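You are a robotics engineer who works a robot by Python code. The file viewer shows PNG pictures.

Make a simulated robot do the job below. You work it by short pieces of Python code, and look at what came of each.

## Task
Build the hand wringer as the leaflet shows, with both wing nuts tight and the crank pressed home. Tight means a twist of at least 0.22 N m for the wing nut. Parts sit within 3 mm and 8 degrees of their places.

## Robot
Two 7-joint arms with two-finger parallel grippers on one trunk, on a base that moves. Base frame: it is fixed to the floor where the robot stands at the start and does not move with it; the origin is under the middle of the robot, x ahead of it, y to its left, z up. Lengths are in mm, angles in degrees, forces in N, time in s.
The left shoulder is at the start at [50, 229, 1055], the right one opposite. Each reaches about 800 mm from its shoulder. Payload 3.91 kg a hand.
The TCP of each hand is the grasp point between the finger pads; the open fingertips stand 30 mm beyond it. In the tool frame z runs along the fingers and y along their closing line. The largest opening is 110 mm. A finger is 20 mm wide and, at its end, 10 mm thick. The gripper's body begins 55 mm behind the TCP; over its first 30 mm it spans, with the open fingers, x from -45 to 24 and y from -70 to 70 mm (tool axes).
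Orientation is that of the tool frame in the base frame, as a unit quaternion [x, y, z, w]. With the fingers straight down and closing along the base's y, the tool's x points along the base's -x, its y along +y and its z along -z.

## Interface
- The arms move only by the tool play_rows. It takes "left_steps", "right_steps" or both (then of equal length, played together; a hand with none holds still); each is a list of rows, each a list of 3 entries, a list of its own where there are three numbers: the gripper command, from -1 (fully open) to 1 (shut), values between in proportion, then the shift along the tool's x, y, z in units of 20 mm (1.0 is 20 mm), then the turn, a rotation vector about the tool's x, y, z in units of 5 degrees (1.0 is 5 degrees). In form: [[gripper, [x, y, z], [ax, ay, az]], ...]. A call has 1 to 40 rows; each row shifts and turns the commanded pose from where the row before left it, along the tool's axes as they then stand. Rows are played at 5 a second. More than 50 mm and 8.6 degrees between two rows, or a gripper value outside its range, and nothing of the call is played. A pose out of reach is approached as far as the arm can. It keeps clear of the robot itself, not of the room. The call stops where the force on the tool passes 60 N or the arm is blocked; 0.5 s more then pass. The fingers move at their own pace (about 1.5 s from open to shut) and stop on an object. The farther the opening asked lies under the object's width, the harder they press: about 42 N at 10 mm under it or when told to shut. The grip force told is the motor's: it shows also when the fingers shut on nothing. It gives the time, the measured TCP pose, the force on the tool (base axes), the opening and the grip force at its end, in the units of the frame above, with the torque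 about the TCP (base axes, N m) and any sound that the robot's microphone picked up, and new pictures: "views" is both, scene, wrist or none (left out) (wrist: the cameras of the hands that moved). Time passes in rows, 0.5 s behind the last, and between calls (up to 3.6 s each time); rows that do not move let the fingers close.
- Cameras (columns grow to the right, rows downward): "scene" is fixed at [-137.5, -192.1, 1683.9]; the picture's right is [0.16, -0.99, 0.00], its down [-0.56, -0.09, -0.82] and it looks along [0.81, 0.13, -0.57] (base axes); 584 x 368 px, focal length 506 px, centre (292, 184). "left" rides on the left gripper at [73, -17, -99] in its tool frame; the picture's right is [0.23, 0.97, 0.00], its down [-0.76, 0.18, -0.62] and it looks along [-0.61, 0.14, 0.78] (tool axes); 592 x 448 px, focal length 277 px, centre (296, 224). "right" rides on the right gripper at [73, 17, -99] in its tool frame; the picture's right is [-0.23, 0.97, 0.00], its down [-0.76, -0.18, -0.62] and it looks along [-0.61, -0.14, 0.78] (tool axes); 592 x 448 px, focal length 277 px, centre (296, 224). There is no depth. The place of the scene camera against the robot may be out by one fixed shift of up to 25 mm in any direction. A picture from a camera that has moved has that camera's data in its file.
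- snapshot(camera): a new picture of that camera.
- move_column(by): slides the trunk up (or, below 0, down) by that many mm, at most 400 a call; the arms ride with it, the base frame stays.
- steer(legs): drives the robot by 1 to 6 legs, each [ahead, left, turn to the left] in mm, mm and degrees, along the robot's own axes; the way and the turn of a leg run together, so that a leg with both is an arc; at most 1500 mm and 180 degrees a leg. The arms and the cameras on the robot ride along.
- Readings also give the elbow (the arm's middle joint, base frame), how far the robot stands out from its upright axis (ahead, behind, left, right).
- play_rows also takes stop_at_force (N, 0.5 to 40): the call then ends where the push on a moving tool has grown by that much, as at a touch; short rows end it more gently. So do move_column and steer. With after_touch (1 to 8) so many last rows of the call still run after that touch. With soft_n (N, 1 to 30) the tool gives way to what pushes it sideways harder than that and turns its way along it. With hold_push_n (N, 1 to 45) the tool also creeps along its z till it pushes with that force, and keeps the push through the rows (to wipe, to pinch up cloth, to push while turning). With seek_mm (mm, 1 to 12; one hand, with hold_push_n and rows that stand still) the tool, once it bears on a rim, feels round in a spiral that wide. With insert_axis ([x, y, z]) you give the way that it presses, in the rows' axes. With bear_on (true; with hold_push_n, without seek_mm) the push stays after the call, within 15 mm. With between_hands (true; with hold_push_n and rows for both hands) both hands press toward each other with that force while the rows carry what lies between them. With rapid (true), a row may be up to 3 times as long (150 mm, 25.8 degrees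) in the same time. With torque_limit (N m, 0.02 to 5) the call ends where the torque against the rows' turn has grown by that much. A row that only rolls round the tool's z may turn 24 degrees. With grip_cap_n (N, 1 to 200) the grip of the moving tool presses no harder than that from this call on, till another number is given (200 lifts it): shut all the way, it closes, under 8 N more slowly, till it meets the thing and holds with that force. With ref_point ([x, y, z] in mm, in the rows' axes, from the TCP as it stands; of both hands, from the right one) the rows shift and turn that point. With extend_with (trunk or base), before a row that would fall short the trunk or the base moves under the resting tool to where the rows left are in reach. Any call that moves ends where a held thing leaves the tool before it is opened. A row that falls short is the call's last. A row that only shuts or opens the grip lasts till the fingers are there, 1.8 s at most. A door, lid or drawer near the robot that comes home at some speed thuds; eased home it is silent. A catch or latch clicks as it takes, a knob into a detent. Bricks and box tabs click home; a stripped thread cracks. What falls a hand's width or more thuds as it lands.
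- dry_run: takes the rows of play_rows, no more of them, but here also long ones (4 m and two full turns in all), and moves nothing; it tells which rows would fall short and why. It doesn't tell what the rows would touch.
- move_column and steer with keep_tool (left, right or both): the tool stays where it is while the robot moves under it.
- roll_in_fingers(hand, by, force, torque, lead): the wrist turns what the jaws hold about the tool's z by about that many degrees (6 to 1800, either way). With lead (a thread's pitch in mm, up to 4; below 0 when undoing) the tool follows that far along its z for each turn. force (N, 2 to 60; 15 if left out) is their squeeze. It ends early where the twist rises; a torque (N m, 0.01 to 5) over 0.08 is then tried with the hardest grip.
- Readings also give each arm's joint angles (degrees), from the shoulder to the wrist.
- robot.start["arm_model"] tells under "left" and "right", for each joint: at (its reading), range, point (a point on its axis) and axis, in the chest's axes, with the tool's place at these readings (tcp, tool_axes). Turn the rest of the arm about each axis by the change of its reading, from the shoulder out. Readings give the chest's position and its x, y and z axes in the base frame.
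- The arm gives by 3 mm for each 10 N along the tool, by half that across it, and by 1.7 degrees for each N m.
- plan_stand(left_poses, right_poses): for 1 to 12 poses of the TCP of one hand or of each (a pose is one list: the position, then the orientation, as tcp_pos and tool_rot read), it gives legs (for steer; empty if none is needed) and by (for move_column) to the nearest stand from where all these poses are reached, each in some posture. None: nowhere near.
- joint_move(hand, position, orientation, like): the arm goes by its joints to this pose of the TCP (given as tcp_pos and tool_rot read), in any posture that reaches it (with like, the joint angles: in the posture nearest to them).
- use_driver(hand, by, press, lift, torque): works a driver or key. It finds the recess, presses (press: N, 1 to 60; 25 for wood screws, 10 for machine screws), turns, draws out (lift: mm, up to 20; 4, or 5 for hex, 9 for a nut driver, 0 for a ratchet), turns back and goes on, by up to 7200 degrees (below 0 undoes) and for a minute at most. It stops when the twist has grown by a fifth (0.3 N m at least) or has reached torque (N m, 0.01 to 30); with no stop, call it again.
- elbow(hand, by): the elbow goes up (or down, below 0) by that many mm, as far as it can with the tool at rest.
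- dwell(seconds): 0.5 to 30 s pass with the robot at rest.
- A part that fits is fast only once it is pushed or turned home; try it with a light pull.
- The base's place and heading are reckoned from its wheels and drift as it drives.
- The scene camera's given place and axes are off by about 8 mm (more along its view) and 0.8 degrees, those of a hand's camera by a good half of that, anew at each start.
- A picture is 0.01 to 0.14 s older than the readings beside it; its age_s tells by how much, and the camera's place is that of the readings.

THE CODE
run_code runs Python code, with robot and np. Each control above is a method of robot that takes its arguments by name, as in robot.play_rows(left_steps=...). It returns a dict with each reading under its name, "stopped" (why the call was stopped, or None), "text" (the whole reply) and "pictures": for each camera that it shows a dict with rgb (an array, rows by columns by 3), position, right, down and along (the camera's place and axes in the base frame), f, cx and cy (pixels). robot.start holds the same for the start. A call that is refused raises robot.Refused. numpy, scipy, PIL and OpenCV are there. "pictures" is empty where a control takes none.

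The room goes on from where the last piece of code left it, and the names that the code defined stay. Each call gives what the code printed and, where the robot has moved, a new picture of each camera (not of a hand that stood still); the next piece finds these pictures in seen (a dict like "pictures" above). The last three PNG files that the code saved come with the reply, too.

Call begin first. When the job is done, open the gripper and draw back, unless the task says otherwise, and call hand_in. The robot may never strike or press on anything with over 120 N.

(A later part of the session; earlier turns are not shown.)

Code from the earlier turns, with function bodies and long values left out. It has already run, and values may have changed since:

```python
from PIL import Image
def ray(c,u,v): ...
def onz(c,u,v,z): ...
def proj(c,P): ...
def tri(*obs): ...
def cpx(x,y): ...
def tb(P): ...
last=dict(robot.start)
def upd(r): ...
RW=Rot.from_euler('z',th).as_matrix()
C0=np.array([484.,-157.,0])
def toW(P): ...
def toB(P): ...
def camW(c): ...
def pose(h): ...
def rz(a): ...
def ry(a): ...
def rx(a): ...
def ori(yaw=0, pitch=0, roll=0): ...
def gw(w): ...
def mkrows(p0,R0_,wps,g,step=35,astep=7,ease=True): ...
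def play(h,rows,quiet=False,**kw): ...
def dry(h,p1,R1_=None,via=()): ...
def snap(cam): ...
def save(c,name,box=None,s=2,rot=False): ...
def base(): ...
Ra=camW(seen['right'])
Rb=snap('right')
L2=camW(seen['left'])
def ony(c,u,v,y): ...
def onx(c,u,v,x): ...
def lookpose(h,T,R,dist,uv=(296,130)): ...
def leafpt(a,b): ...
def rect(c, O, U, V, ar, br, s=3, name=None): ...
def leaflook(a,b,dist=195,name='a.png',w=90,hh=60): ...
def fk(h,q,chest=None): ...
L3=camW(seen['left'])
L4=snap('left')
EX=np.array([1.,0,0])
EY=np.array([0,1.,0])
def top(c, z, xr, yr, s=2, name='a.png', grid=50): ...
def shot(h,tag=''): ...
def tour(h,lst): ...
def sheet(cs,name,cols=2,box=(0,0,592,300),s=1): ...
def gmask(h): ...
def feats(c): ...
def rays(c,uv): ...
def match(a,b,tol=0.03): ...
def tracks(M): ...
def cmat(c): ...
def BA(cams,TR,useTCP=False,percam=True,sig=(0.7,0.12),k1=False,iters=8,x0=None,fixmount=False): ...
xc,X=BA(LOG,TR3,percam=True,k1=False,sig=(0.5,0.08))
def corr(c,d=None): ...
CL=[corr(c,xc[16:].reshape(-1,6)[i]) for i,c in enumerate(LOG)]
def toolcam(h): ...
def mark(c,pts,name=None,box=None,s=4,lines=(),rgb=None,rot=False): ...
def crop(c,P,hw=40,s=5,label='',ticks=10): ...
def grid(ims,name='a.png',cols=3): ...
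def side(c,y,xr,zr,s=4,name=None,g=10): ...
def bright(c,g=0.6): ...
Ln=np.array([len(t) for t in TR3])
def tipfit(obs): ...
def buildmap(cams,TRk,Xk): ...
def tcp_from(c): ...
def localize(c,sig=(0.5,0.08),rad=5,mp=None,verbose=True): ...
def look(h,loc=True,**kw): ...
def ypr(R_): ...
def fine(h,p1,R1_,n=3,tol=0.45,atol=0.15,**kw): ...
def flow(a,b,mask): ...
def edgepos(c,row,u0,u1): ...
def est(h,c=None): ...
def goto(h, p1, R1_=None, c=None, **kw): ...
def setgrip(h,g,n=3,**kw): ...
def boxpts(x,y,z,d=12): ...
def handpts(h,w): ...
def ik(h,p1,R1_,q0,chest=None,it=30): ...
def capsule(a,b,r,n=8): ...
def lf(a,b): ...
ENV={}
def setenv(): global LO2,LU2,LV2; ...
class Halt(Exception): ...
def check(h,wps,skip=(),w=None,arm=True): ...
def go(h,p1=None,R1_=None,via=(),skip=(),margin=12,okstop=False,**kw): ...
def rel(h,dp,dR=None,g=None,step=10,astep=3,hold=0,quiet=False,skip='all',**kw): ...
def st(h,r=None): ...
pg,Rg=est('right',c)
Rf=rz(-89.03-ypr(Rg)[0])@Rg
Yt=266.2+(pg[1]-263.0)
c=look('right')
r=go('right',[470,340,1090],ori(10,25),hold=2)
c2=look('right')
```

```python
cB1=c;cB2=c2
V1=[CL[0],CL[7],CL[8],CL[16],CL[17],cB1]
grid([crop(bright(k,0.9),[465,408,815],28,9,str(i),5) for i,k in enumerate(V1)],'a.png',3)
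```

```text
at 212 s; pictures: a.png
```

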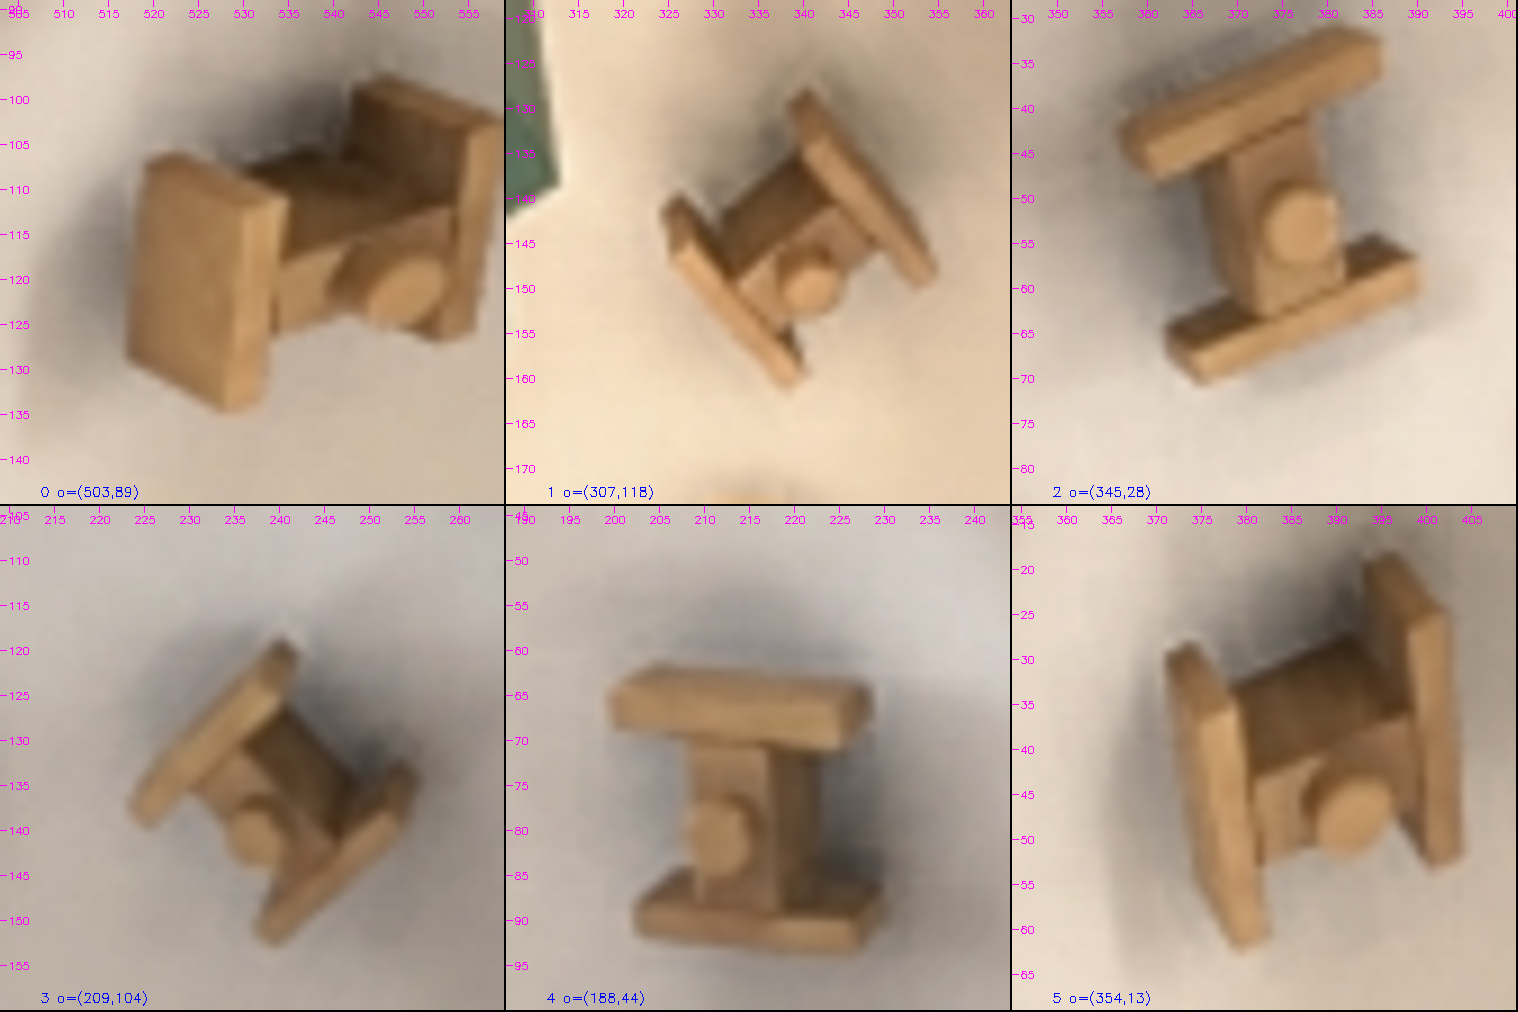

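```python
def T_(V,obs):
    P,e=tri(*[(V[k],u,v) for k,u,v in obs]);print(P,np.abs(e).max().round(2));return P
a1=T_(V1,[(0,530.2,111.8),(2,365.7,70.8),(4,225.1,66.1),(5,374.4,35.9)])
a2=T_(V1,[(0,528,134.8),(2,390.7,60.4),(4,199.6,64.4),(5,378.8,62.6)])
a3=T_(V1,[(0,555.8,126.2),(2,385.7,33),(4,202.3,91.7),(5,404.2,52.1)])
a4=T_(V1,[(2,360,44.7),(4,227.1,93.7),(5,402.4,24.6)])
pk=T_(V1,[(0,548.2,121.2),(2,377.2,53.1),(4,211.3,80.9),(5,391.9,47.7)])
print((a1+a2+a3+a4)/4,np.linalg.norm(a2-a1),np.linalg.norm(a3-a4),np.linalg.norm(a4-a1),np.linalg.norm(a3-a2),np.degrees(np.arctan2(*(a2-a1+a3-a4)[[1,0]])),np.degrees(np.arctan2(*(a4-a1+a3-a2)[[1,0]]))-90)
BK=dict(a=15,b=16,bi=11,H=22,w=6,pr=5,ph=8)
def circ(c0,r,n=16,U=EX,V=EY): return [np.array(c0)+r*(np.cos(t)*U+np.sin(t)*V) for t in np.linspace(0,2*np.pi,n+1)]
def blocklines(P,R_):
    a,b,bi,H,w=[BK[k] for k in('a','b','bi','H','w')]
    o=[(-a,-b),(a,-b),(a,-bi),(w,-bi),(w,bi),(a,bi),(a,b),(-a,b),(-a,bi),(-w,bi),(-w,-bi),(-a,-bi),(-a,-b)]
    L=[[(x,y,H) for x,y in o]]+[[(x,y,0),(x,y,H)] for x,y in o if abs(y)==b]+[circ([0,0,H+BK['ph']],BK['pr'])]+[[(-a,s*b,0),(a,s*b,0)] for s in(-1,1)]
    return [[np.array(P)+R_@np.array(p_,float) for p_ in l] for l in L]
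def over(c,L,hw=28,s=9,ctr=None):
    m=proj(c,np.mean([p_ for l in L for p_ in l],0) if ctr is None else ctr).round().astype(int)
    return mark(bright(c,0.9),[],box=(m[0]-hw,m[1]-hw,m[0]+hw,m[1]+hw),s=s,lines=L)
```

```text
[451.93 396.17 827.06] 0.5
[482.74 401.11 828.37] 0.23
[477.67 431.47 829.97] 0.28
[446.78 426.71 829.83] 0.37
[465.31 414.32 836.79] 0.4
[464.78 413.86 828.81] 31.229879898467438 31.253481951772667 31.10213057241847 30.82962419931481 8.937449311406274 9.53481289886831
at 212 s; pictures: none, as the robot has not moved
```

```python
BK=dict(a=15.6,b=15.6,bi=11,H=27.5,w=6,pr=5,ph=8)
B1=(np.array([464.9,414,801.3]),rz(9.2))
grid([over(k,blocklines(*B1)) for k in V1],'a.png',3)
V2=[CL[0],CL[15],CL[16],CL[17],cB1,cB2]
grid([crop(bright(k,0.9),[640,505,815],24,10,str(i),5) for i,k in enumerate(V2)],'b.png',3)
```

```text
at 212 s; pictures: a.png, b.png
```

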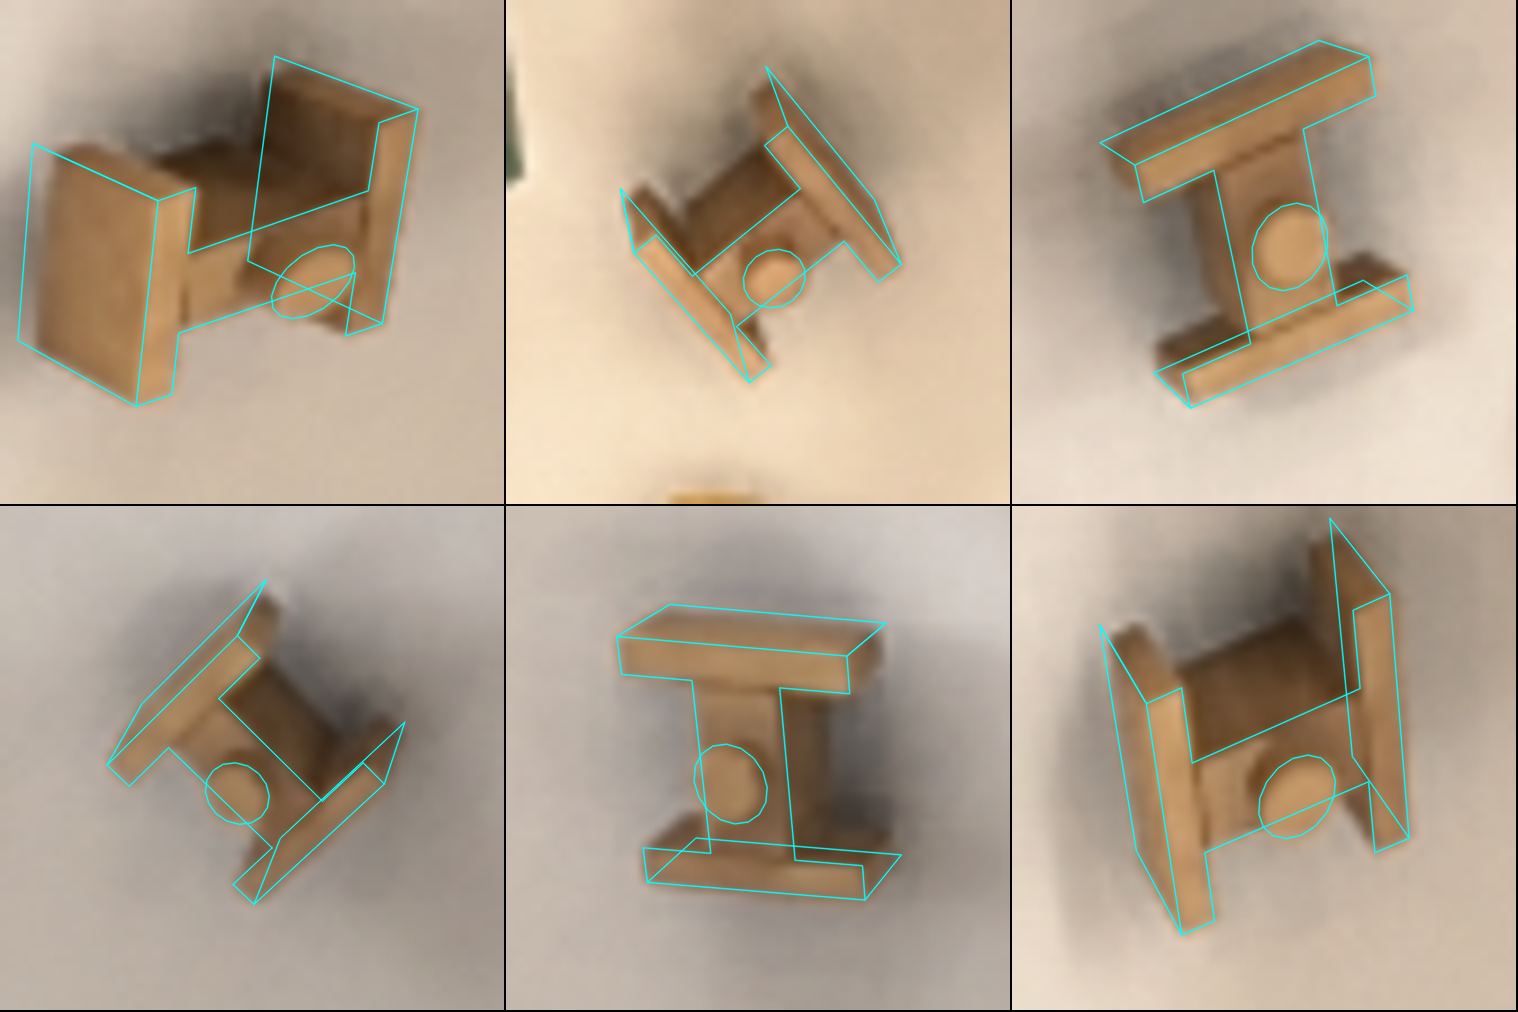

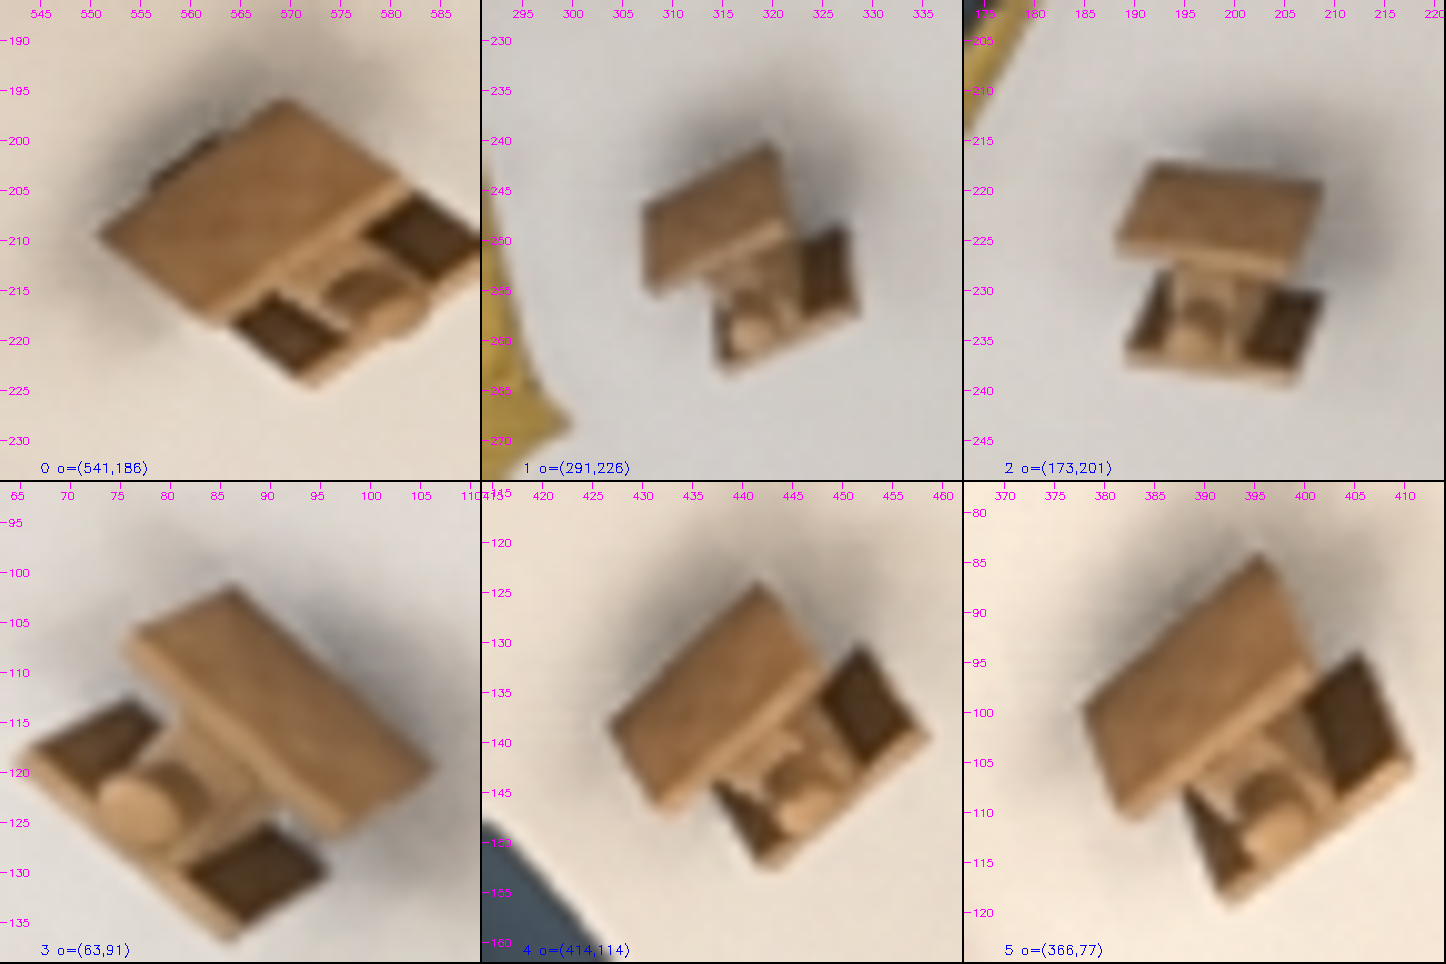

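```python
pk2=T_(V2,[(0,579.2,217),(1,318.5,259.3),(2,195.7,235.3),(3,76.8,123.8),(4,446,146.8),(5,397.3,112.8)])
B2=(np.array([pk2[0],pk2[1],801.3]),rz(-56))
grid([over(k,blocklines(*B2),24,10) for k in V2],'a.png',3)
print('sink leg',onz(L3,528,157,0),onz(L4,495,247,0),onz(L2,503,187,0))
print('others',[onz(L2,u,v,0) for u,v in[(567,198),(505,263),(578,163)]])
print('bin',onz(L3,468,188,0),onz(L3,430,230,0),onz(L3,560,200,0))
print('table corners',T_([CL[12],CL[11],CL[13]],[(0,222,226),(1,361,258),(2,114,105)]),onz(CL[22],570,279,801.5))
print('left edge',onz(L3,591,12,801.5),onz(L3,420,215,801.5))
print('bucket',onz(CL[0],220,90,0),onz(CL[0],180,80,250))
```

```text
[644.09 512.6  834.32] 0.9
sink leg [1010.69 1900.19    0.  ] [1004.95 1896.87    0.  ] [ 506.58 1893.98    0.  ]
others [array([ 488.49, 2295.64,    0.  ]), array([1026.81, 2313.63,    0.  ]), array([ 295.19, 2175.36,    0.  ])]
bin [1283.09 1749.7     0.  ] [1698.07 1766.11    0.  ] [1225.21 2345.43    0.  ]
[  1.22   1.83 798.56] 1.07
table corners [  1.22   1.83 798.56] [-14.56 915.66 801.5 ]
left edge [405.93 933.69 801.5 ] [832.07 940.9  801.5 ]
bucket [ 471.34 -211.51    0.  ] [ 377.37 -245.09  250.  ]
at 212 s; pictures: a.png
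```

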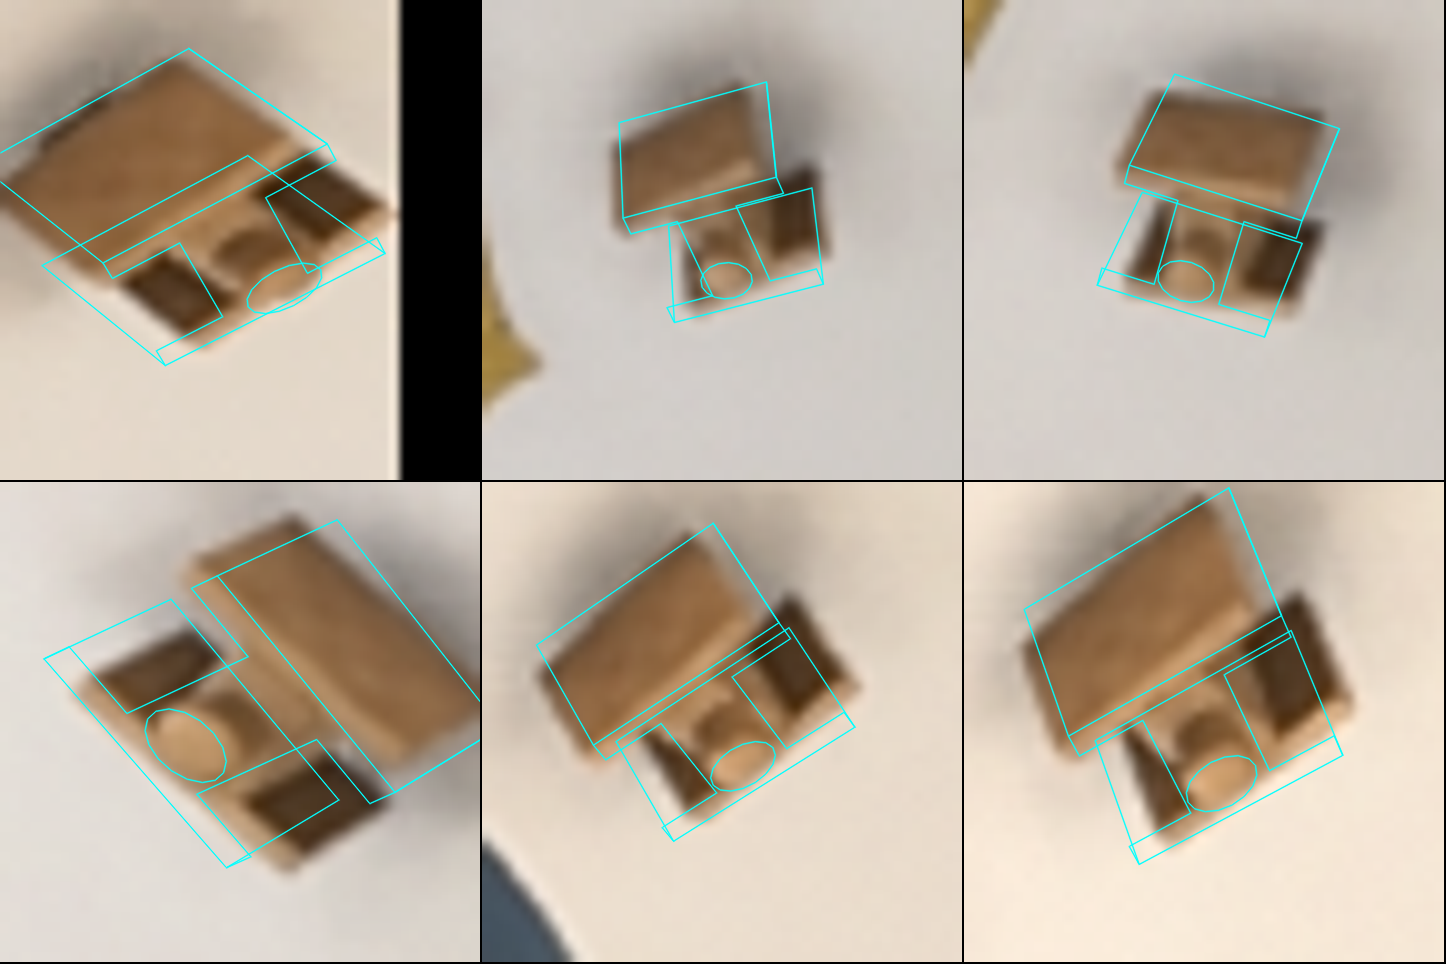

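```python
grid([np.array(Image.fromarray(bright(CL[k],1.3)['rgb'][:300]).resize((888,450),Image.BICUBIC)) for k in(9,10,16,17,18,19)],'a.png',2)
m=(Ln>=3)&(X[:,2]>830)&(X[:,2]<1080)&(X[:,1]>470)&(X[:,1]<900)&(X[:,0]>230)&(X[:,0]<420)
Q=X[m];w=np.ones(len(Q))
for i in range(10):
    co=np.linalg.lstsq(np.c_[np.ones(len(Q)),Q[:,1]-450,Q[:,2]-801.5]*w[:,None],Q[:,0]*w,rcond=None)[0];e=np.c_[np.ones(len(Q)),Q[:,1]-450,Q[:,2]-801.5]@co-Q[:,0];w=1/(1+e**2)
print(len(Q),co.round(4).tolist(),np.median(np.abs(e)))
```

```text
38 [241.3943, -0.0776, 0.579] 0.23712826972624157
at 212 s; pictures: a.png
```

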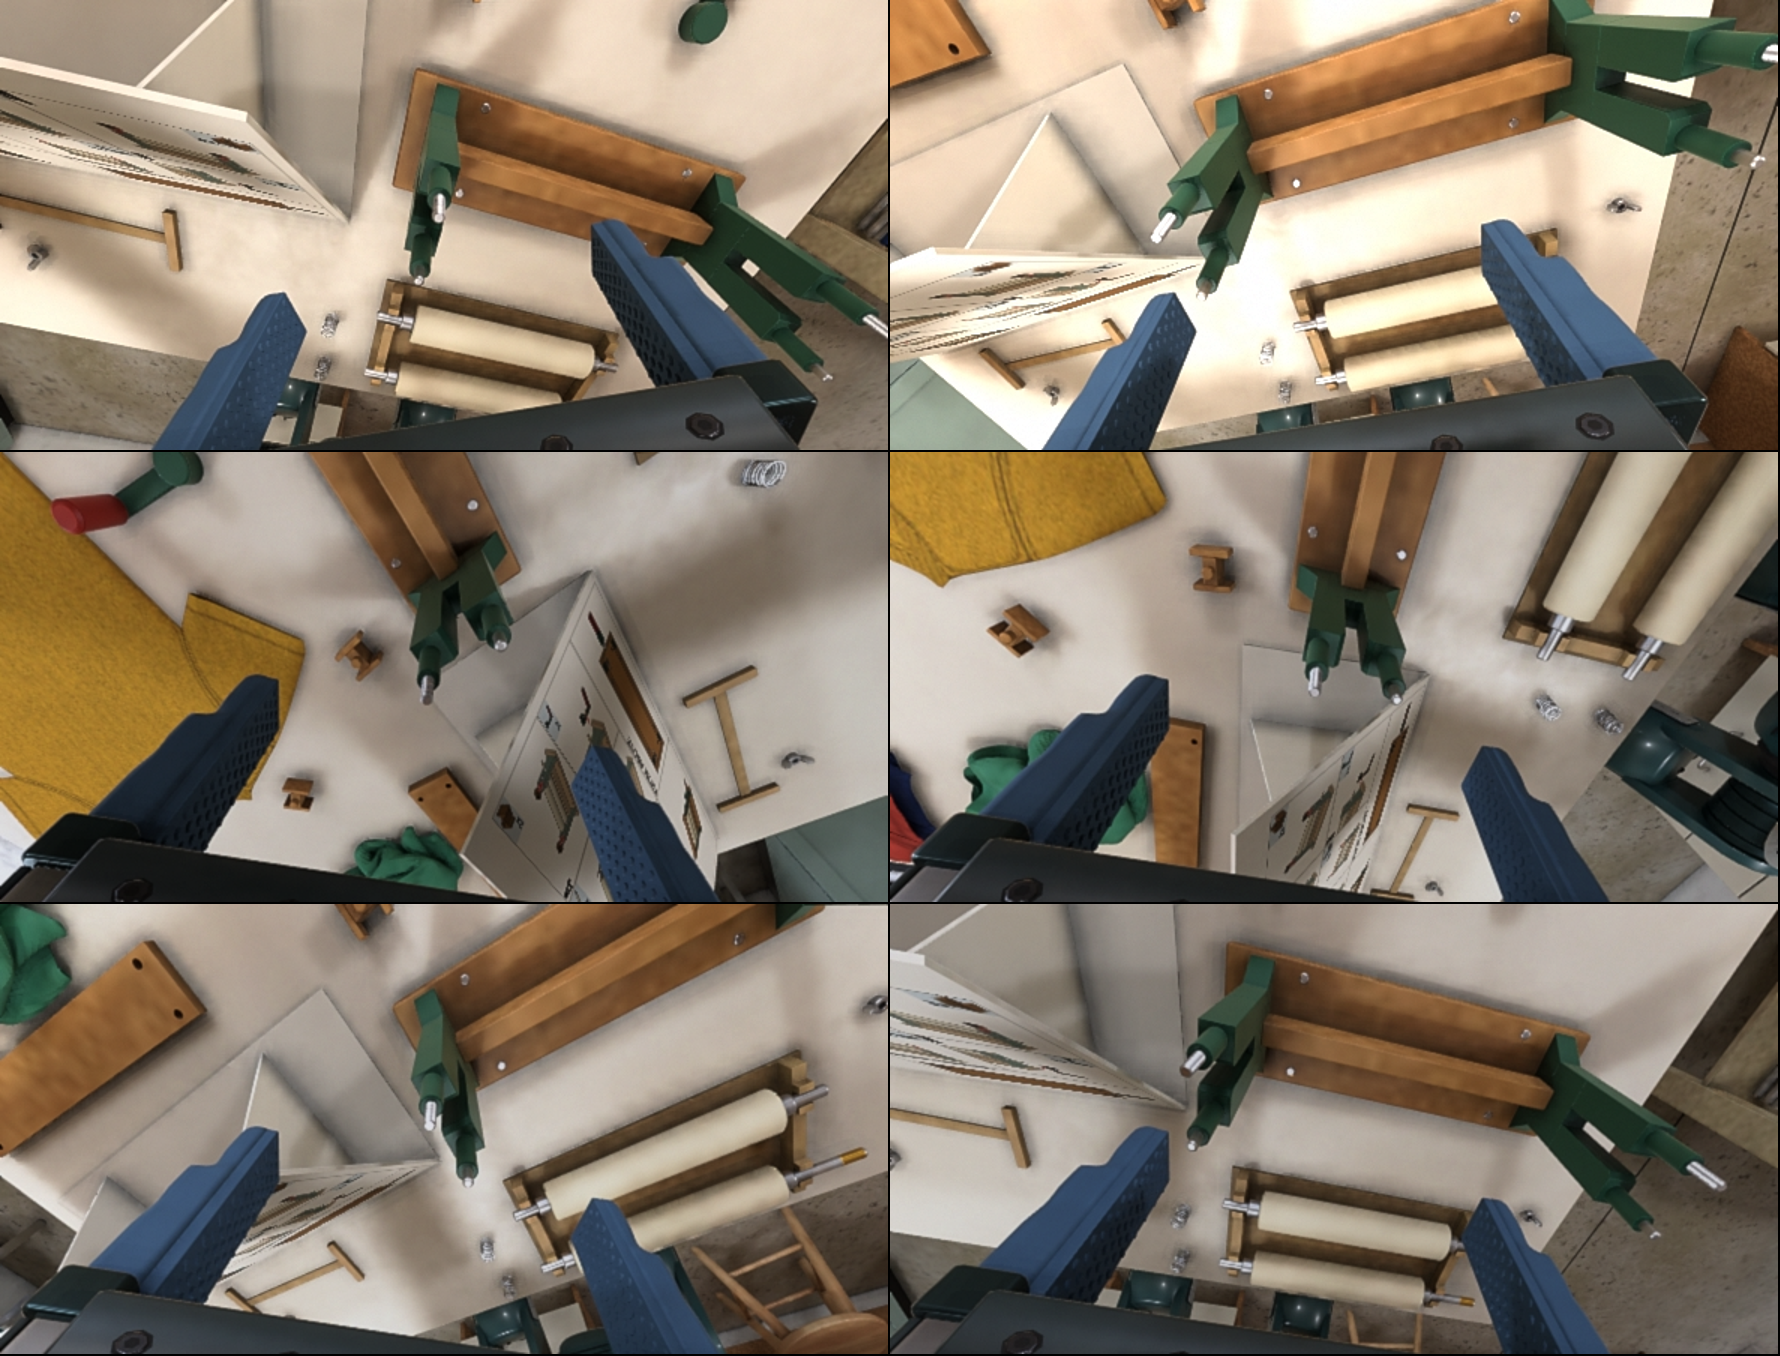

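```python
def g2(k,x,y):
    i=[9,10,16,17,18,19].index(k);return (k,(x-890*(i%2))/1.5,(y-452*(i//2))/1.5)
def TG(*o): return T_(CL,[g2(*a) for a in o])
print('top corner');tc=TG((9,245,120),(10,932,254),(16,465,860),(17,1234,836),(19,922,962))
print('bottom corner');bc=TG((9,347,222),(16,594,572),(17,1429,678),(18,437,1163))
print('foot rear');TG((10,1124,65),(17,1242,645),(18,323,991))
print('rib rear');TG((10,1049,113),(17,1252,720),(18,262,1053))
print('bar holes');TG((17,1194,742),(18,178,1013),(10,953,47),(16,448,786));TG((18,137,963),(16,420,798))
print('H');TG((17,1409,808),(18,332,1245),(16,687,702));TG((17,1458,817),(18,360,1278),(16,756,671))
print('H2');TG((18,229,1293),(16,720,808),(10,984,351));TG((16,776,788),(10,1019,386))
print('nut');TG((16,796,762),(17,1434,888),(9,37,256),(10,1052,394))
print(onz(L3,338.5,12,817),onz(L3,329,44.5,817),onz(L3,512,62,817),onz(L3,492,89,817))
```

```text
top corner
[ 393.37  477.7  1065.59] 1.96
bottom corner
[242.3  468.58 803.21] 0.56
foot rear
[434.25 477.22 811.21] 1.13
rib rear
[417.97 565.86 798.39] 0.67
bar holes
[477.61 601.07 812.5 ] 0.35
[519.47 601.93 809.38] 0.61
H
[200.34 643.89 804.27] 0.46
[126.81 652.29 793.56] 0.43
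H2
[196.99 824.7  805.  ] 0.88
[130.09 828.99 801.53] 0.13
nut
[110.29 785.89 809.53] 0.75
[481.85 600.25 817.  ] [521.73 599.81 817.  ] [479.67 870.52 817.  ] [520.19 871.5  817.  ]
at 212 s; pictures: none, as the robot has not moved
```

```python
V3=[CL[0],CL[1],CL[7],CL[16],CL[24],cB1]
grid([crop(bright(k,0.8),[530,205,835],55,5,str(i),10) for i,k in enumerate(V3)],'a.png',3)
```

```text
at 212 s; pictures: a.png
```

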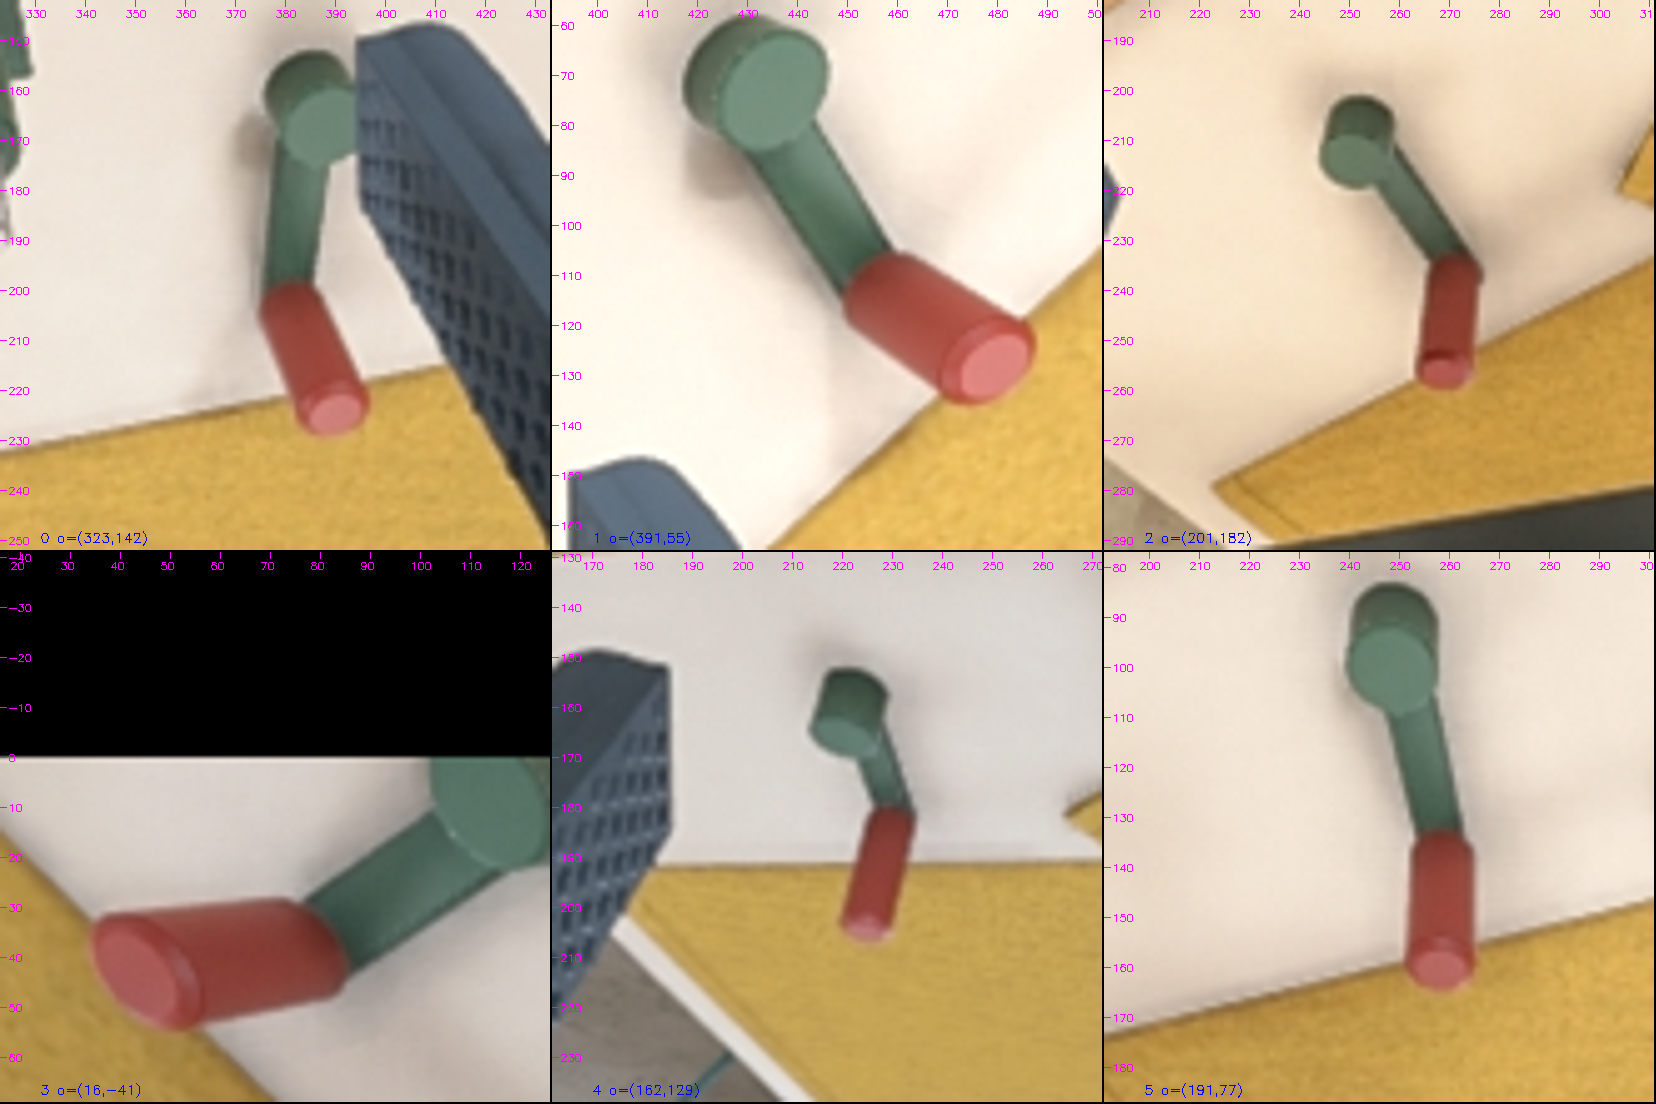

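```python
hub=T_(V3,[(0,387.6,167.3),(1,433.2,73),(2,251.3,214.2),(4,220.6,165.4),(5,248.5,100.6)])
han=T_(V3,[(0,389.8,224.4),(1,479.6,128.4),(2,269.2,256.9),(3,43.3,44),(4,225.2,204.7),(5,258.5,160.8)])
d=han-hub;print(np.linalg.norm(d[:2]),np.degrees(np.arctan2(d[1],d[0])))
CK=dict(hr=12.5,hh=24,L=70,r=10,z0=8,z1=62)
def cranklines(P,R_):
    k=CK;L=[circ([0,0,0],k['hr']),circ([0,0,k['hh']],k['hr']),circ([k['L'],0,k['z0']],k['r']),circ([k['L'],0,k['z1']],k['r']-2)]+[[(10,s*7,k['z0']),(k['L'],s*7,k['z0'])] for s in(-1,1)]
    return [[np.array(P)+R_@np.array(p_,float) for p_ in l] for l in L]
CK['hh']=hub[2]-801.3;CK['z1']=han[2]-801.3;CK['L']=np.linalg.norm(d[:2])
K0=(np.array([hub[0],hub[1],801.3]),rz(np.degrees(np.arctan2(d[1],d[0]))))
grid([over(k,cranklines(*K0),55,5) for k in V3],'a.png',3)
```

```text
[491.35 223.23 820.9 ] 1.23
[563.63 213.71 863.2 ] 0.69
72.910288874002 -7.502171571629477
at 212 s; pictures: a.png
```

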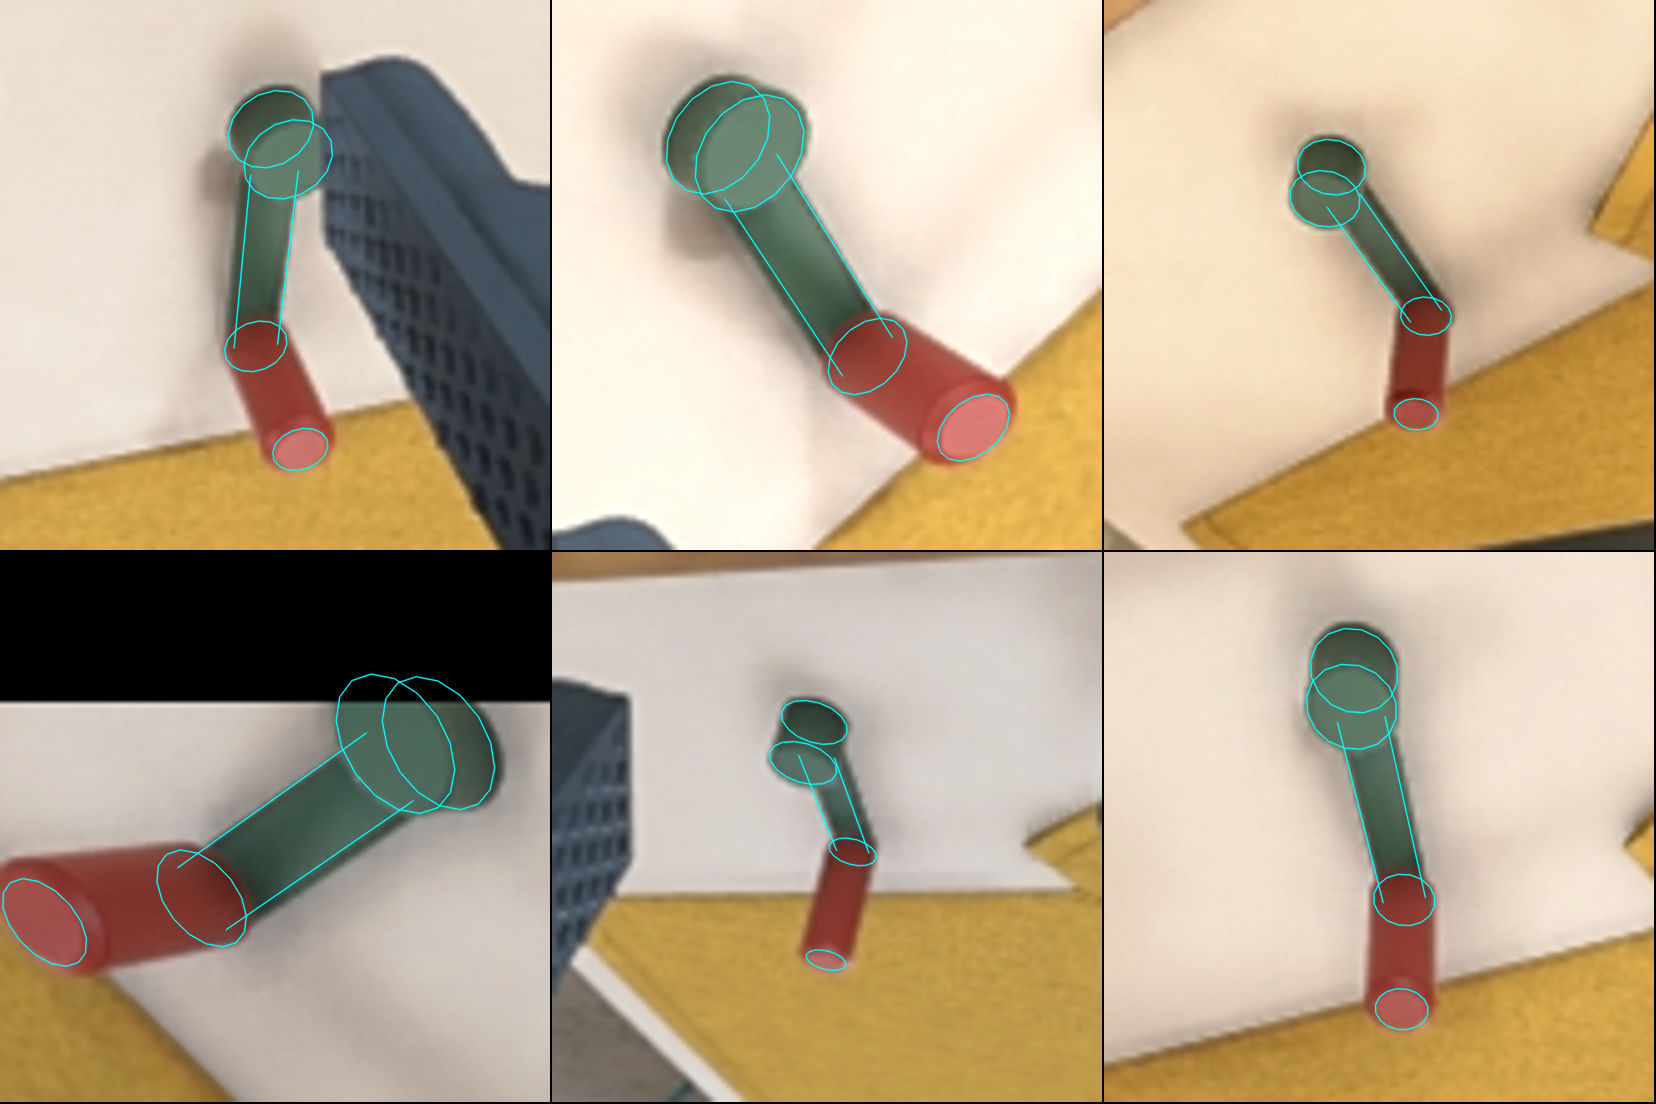

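```python
def setleaf():
    Y_,Z_=np.meshgrid(np.linspace(0,1,45),np.linspace(801.5,1066,30))
    Yv=468+(Z_-801.5)*0.036+Y_*432
    P_=np.c_[(241.4-0.0776*(Yv-450)+0.579*(Z_-801.5)+2).ravel(),Yv.ravel(),Z_.ravel()]
    ribs=[]
    for y in(565,805):
        for s in np.linspace(0,1,25):
            z=801.5+s*230;xb=241.4-0.0776*(y-450)+0.579*(z-801.5);xr=418-0.0776*(y-565)-s*45
            ribs+=[[x,y,z] for x in np.linspace(xb,max(xr,xb),10)]
    ENV['leaflet']=np.vstack([P_,ribs])
setleaf()
ENV['crank']=np.vstack([boxpts((479,504),(210,236),(801,822),6),boxpts((552,575),(202,225),(801,864),6)])
ENV['cloth']=boxpts((545,780),(630,850),(801,860),15)
r=go('right',[160,200,1210],ori(0,0),via=[([400,300,1200],ori(0,15))],step=30)
r=go('left',[160,615,1210],ori(0,0))
base()
print('desk legs/front',onz(Ra,240/2,405/2,0),onz(Ra,722/2,285/2,0),onz(Ra,945/2,215/2,0),'stool',onz(Ra,545/2,322/2,0),onz(Ra,440/2,365/2,0))
print('green cabinet foot',onz(Rb,785/2,95/2,0),onz(Rb,1180/2,205/2,0))
```

```text
right pos [ 160.3  204.1 1210. ] ypr [0.2 0.3 0.2] F [0.1 0.8 0. ] T [ 0.   -0.02  0.02] w 110.0 gf 0.1 q [ 117.   56.  -93.  124.  -67.   97. -111.]
left pos [ 158.   616.5 1207.4] ypr [-0.2 -0.2 -0.1] F [ 0.6  0.5 -0.4] T [ 0.03 -0.    0.  ] w 110.1 gf 0.1 q [ 131.   57. -109.  126.  -63.   91. -114.]
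base [-175.96  406.08    0.  ] -0.5 chest [-178.5   409.04 1267.5 ] [386.0, 295.0, 543.0, 533.0] [-487.0, 16.0]
desk legs/front [-833.72 -927.47    0.  ] [-875.82  446.63    0.  ] [-930.91  992.8     0.  ] stool [-882.11  -17.42   -0.  ] [-823.48 -317.98    0.  ]
green cabinet foot [-1492.94  1818.39     0.  ] [-297.79 1880.89    0.  ]
at 216 s; pictures: scene, right, left
```

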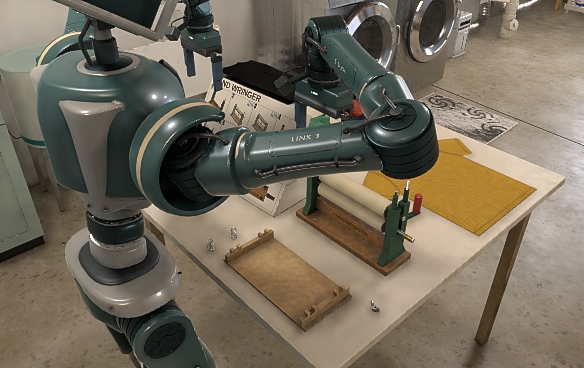

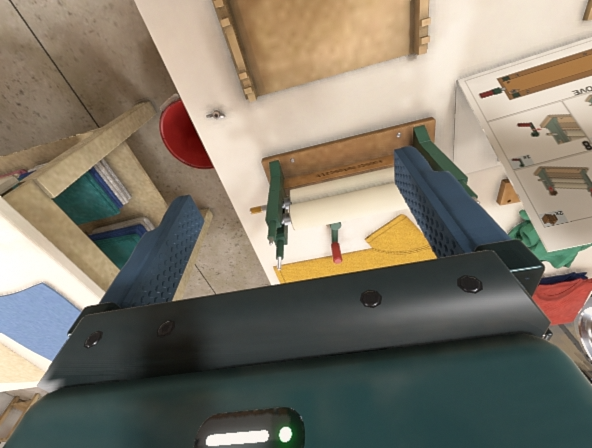

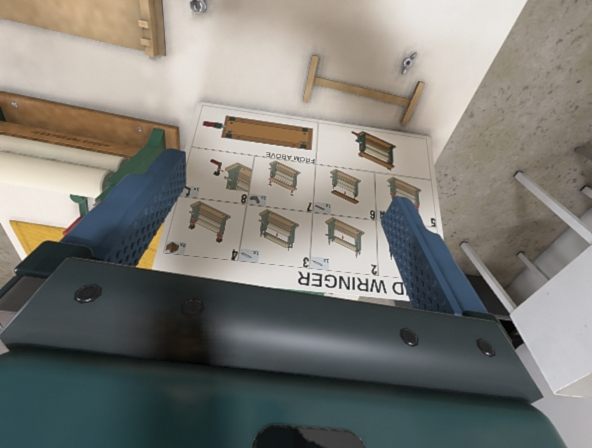

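```python
def bpose():
    x,y,hd=last['robot x, y, heading'];P_=toW([x,y,0]);return P_[0],P_[1],hd-np.degrees(np.arctan2(RW[1,0],RW[0,0]))
def drive(wps,**kw):
    x,y,hd=bpose();legs=[]
    for X_,Y_,H_ in wps:
        if X_ is not None:
            d=rz(-hd)@[X_-x,Y_-y,0];legs.append([float(d[0]),float(d[1]),0]);x,y=X_,Y_
        if H_ is not None and abs(H_-hd)>0.5: legs.append([0,0,float(H_-hd)]);hd=H_
    r=upd(robot.steer(legs=legs,**kw));print('drive',np.array(bpose()).round(1),r['stopped'],last['stands out'],last['clock'])
    if r['stopped']: raise Halt(r['text'])
    return r
r=drive([(-340,406,None),(-340,1020,None)])
r=drive([(-340,1150,-45),(-100,1280,None)])
```

```text
drive [-338.2 1022.4   -0.7] None [386.0, 295.0, 543.0, 534.0] 223.0
drive [ -97.7 1292.2  -43.6] None [386.0, 295.0, 542.0, 534.0] 229.4
at 229 s; pictures: scene, right, left
```

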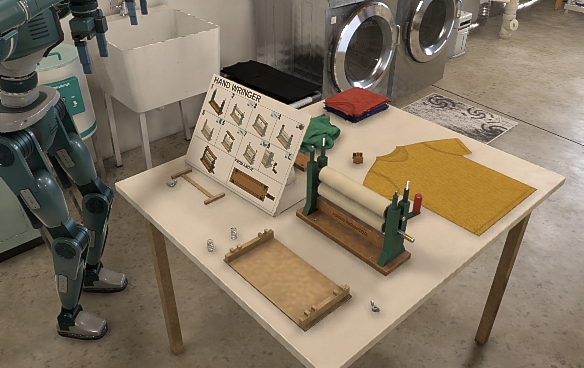

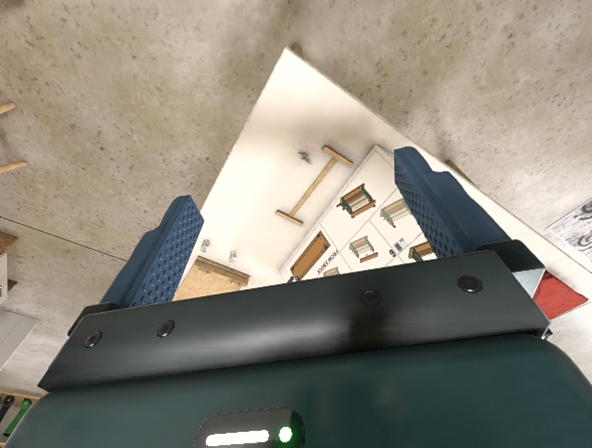

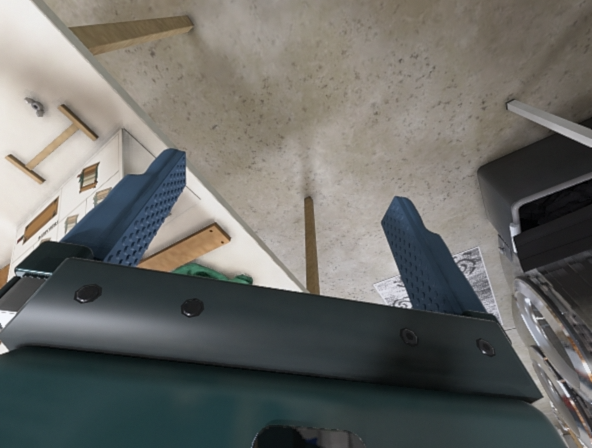

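```python
cl=corr(dict(camW(seen['left']),hand='left'));print('far leg',onz(cl,308,197,0),'near leg',onz(cl,190,22,0),'sink leg',onz(cl,508,106,0),'bin',onz(cl,477,172,0))
r=drive([(200,1280,-89),(760,1250,None)])
```

```text
far leg [982.27 883.89   0.  ] near leg [ 60.84 871.97   0.  ] sink leg [1003.46 1891.32    0.  ] bin [1284.6  1721.68    0.  ]
drive [ 780.5 1272.   -87.6] None [386.0, 295.0, 542.0, 534.0] 239.0
at 239 s; pictures: scene, right, left
```

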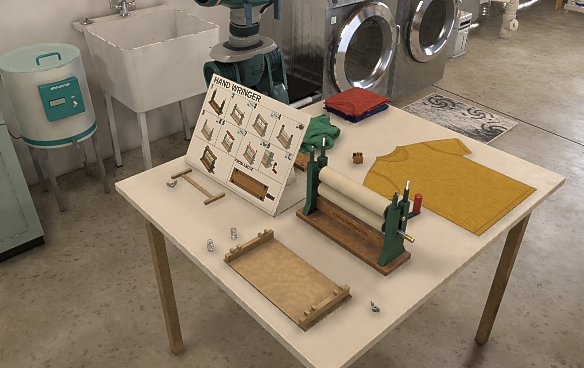

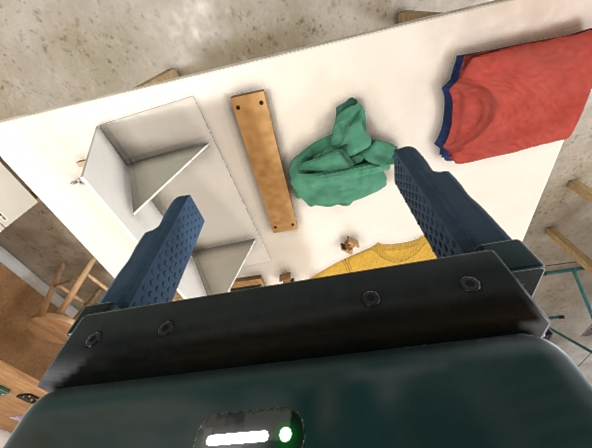

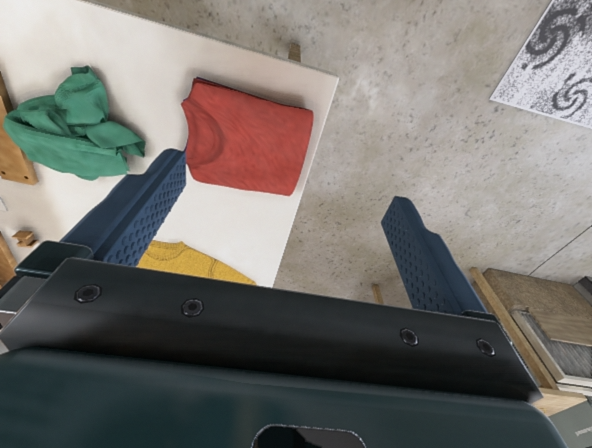

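```python
cr=look('right',loc=False)
print([onz(cr,u,v,814).round(1) for u,v in[(237.5,107),(261.3,103),(277,227),(292.3,225)]],onz(cr,350,246,835))
cr=localize(cr,sig=(15,1),rad=14)
r=drive([(715,1270,-89),(715,1125,None)])
```

```text
[array([488.8, 879.3, 814. ]), array([530.6, 878.4, 814. ]), array([497.8, 607. , 814. ]), array([533.8, 606.4, 814. ])] [659.08 535.71 835.  ]
loc n 4 inl 4 d [-17.01  -8.15  -4.09  -0.29   0.16  -0.15] sd [5.09 9.37 9.91 0.69 0.3  0.44]
drive [ 716.5 1124.9  -89. ] None [386.0, 295.0, 543.0, 533.0] 242.2
at 242 s; pictures: scene, right, left
```

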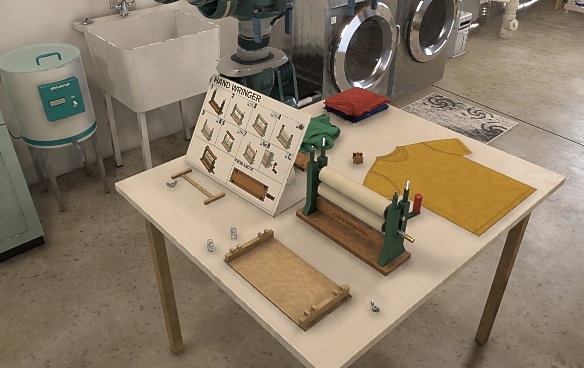

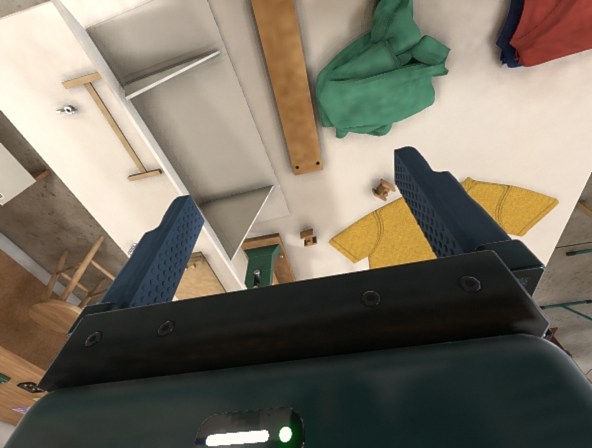

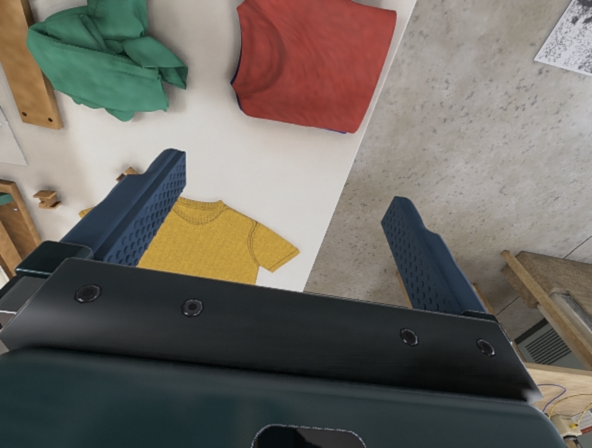

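```python
def apply_anchor(Rd,td):
    # new W coordinates = Rd @ old + td
    global RW,C0
    RW=RW@Rd.T;C0=C0-RW@td
def reanchor(meas,known):
    a=np.array(meas)[:,:2];b=np.array(known)[:,:2];am,bm=a.mean(0),b.mean(0);A_=a-am;B_=b-bm
    ang=np.degrees(np.arctan2((A_[:,0]*B_[:,1]-A_[:,1]*B_[:,0]).sum(),(A_*B_).sum()));Rd=rz(ang);td=np.r_[bm-Rd[:2,:2]@am,0]
    print('turn',round(ang,2),'shift at middle',bm-am,'resid',(a@Rd[:2,:2].T+td[:2]-b).round(1).tolist());apply_anchor(Rd,td)
cr=look('right',loc=False);cl=look('left',loc=False)
grid([crop(cr,(305,165),25,8,'',5),crop(cr,(383,188),25,8,'',5),crop(cr,(308,238),25,8,'',5),crop(cr,(70,105),25,8,'',5),crop(cl,(40,115),25,8,'',5),crop(cl,(47,198),25,8,'',5)],'a.png',3)
```

```text
at 242 s; pictures: a.png
```

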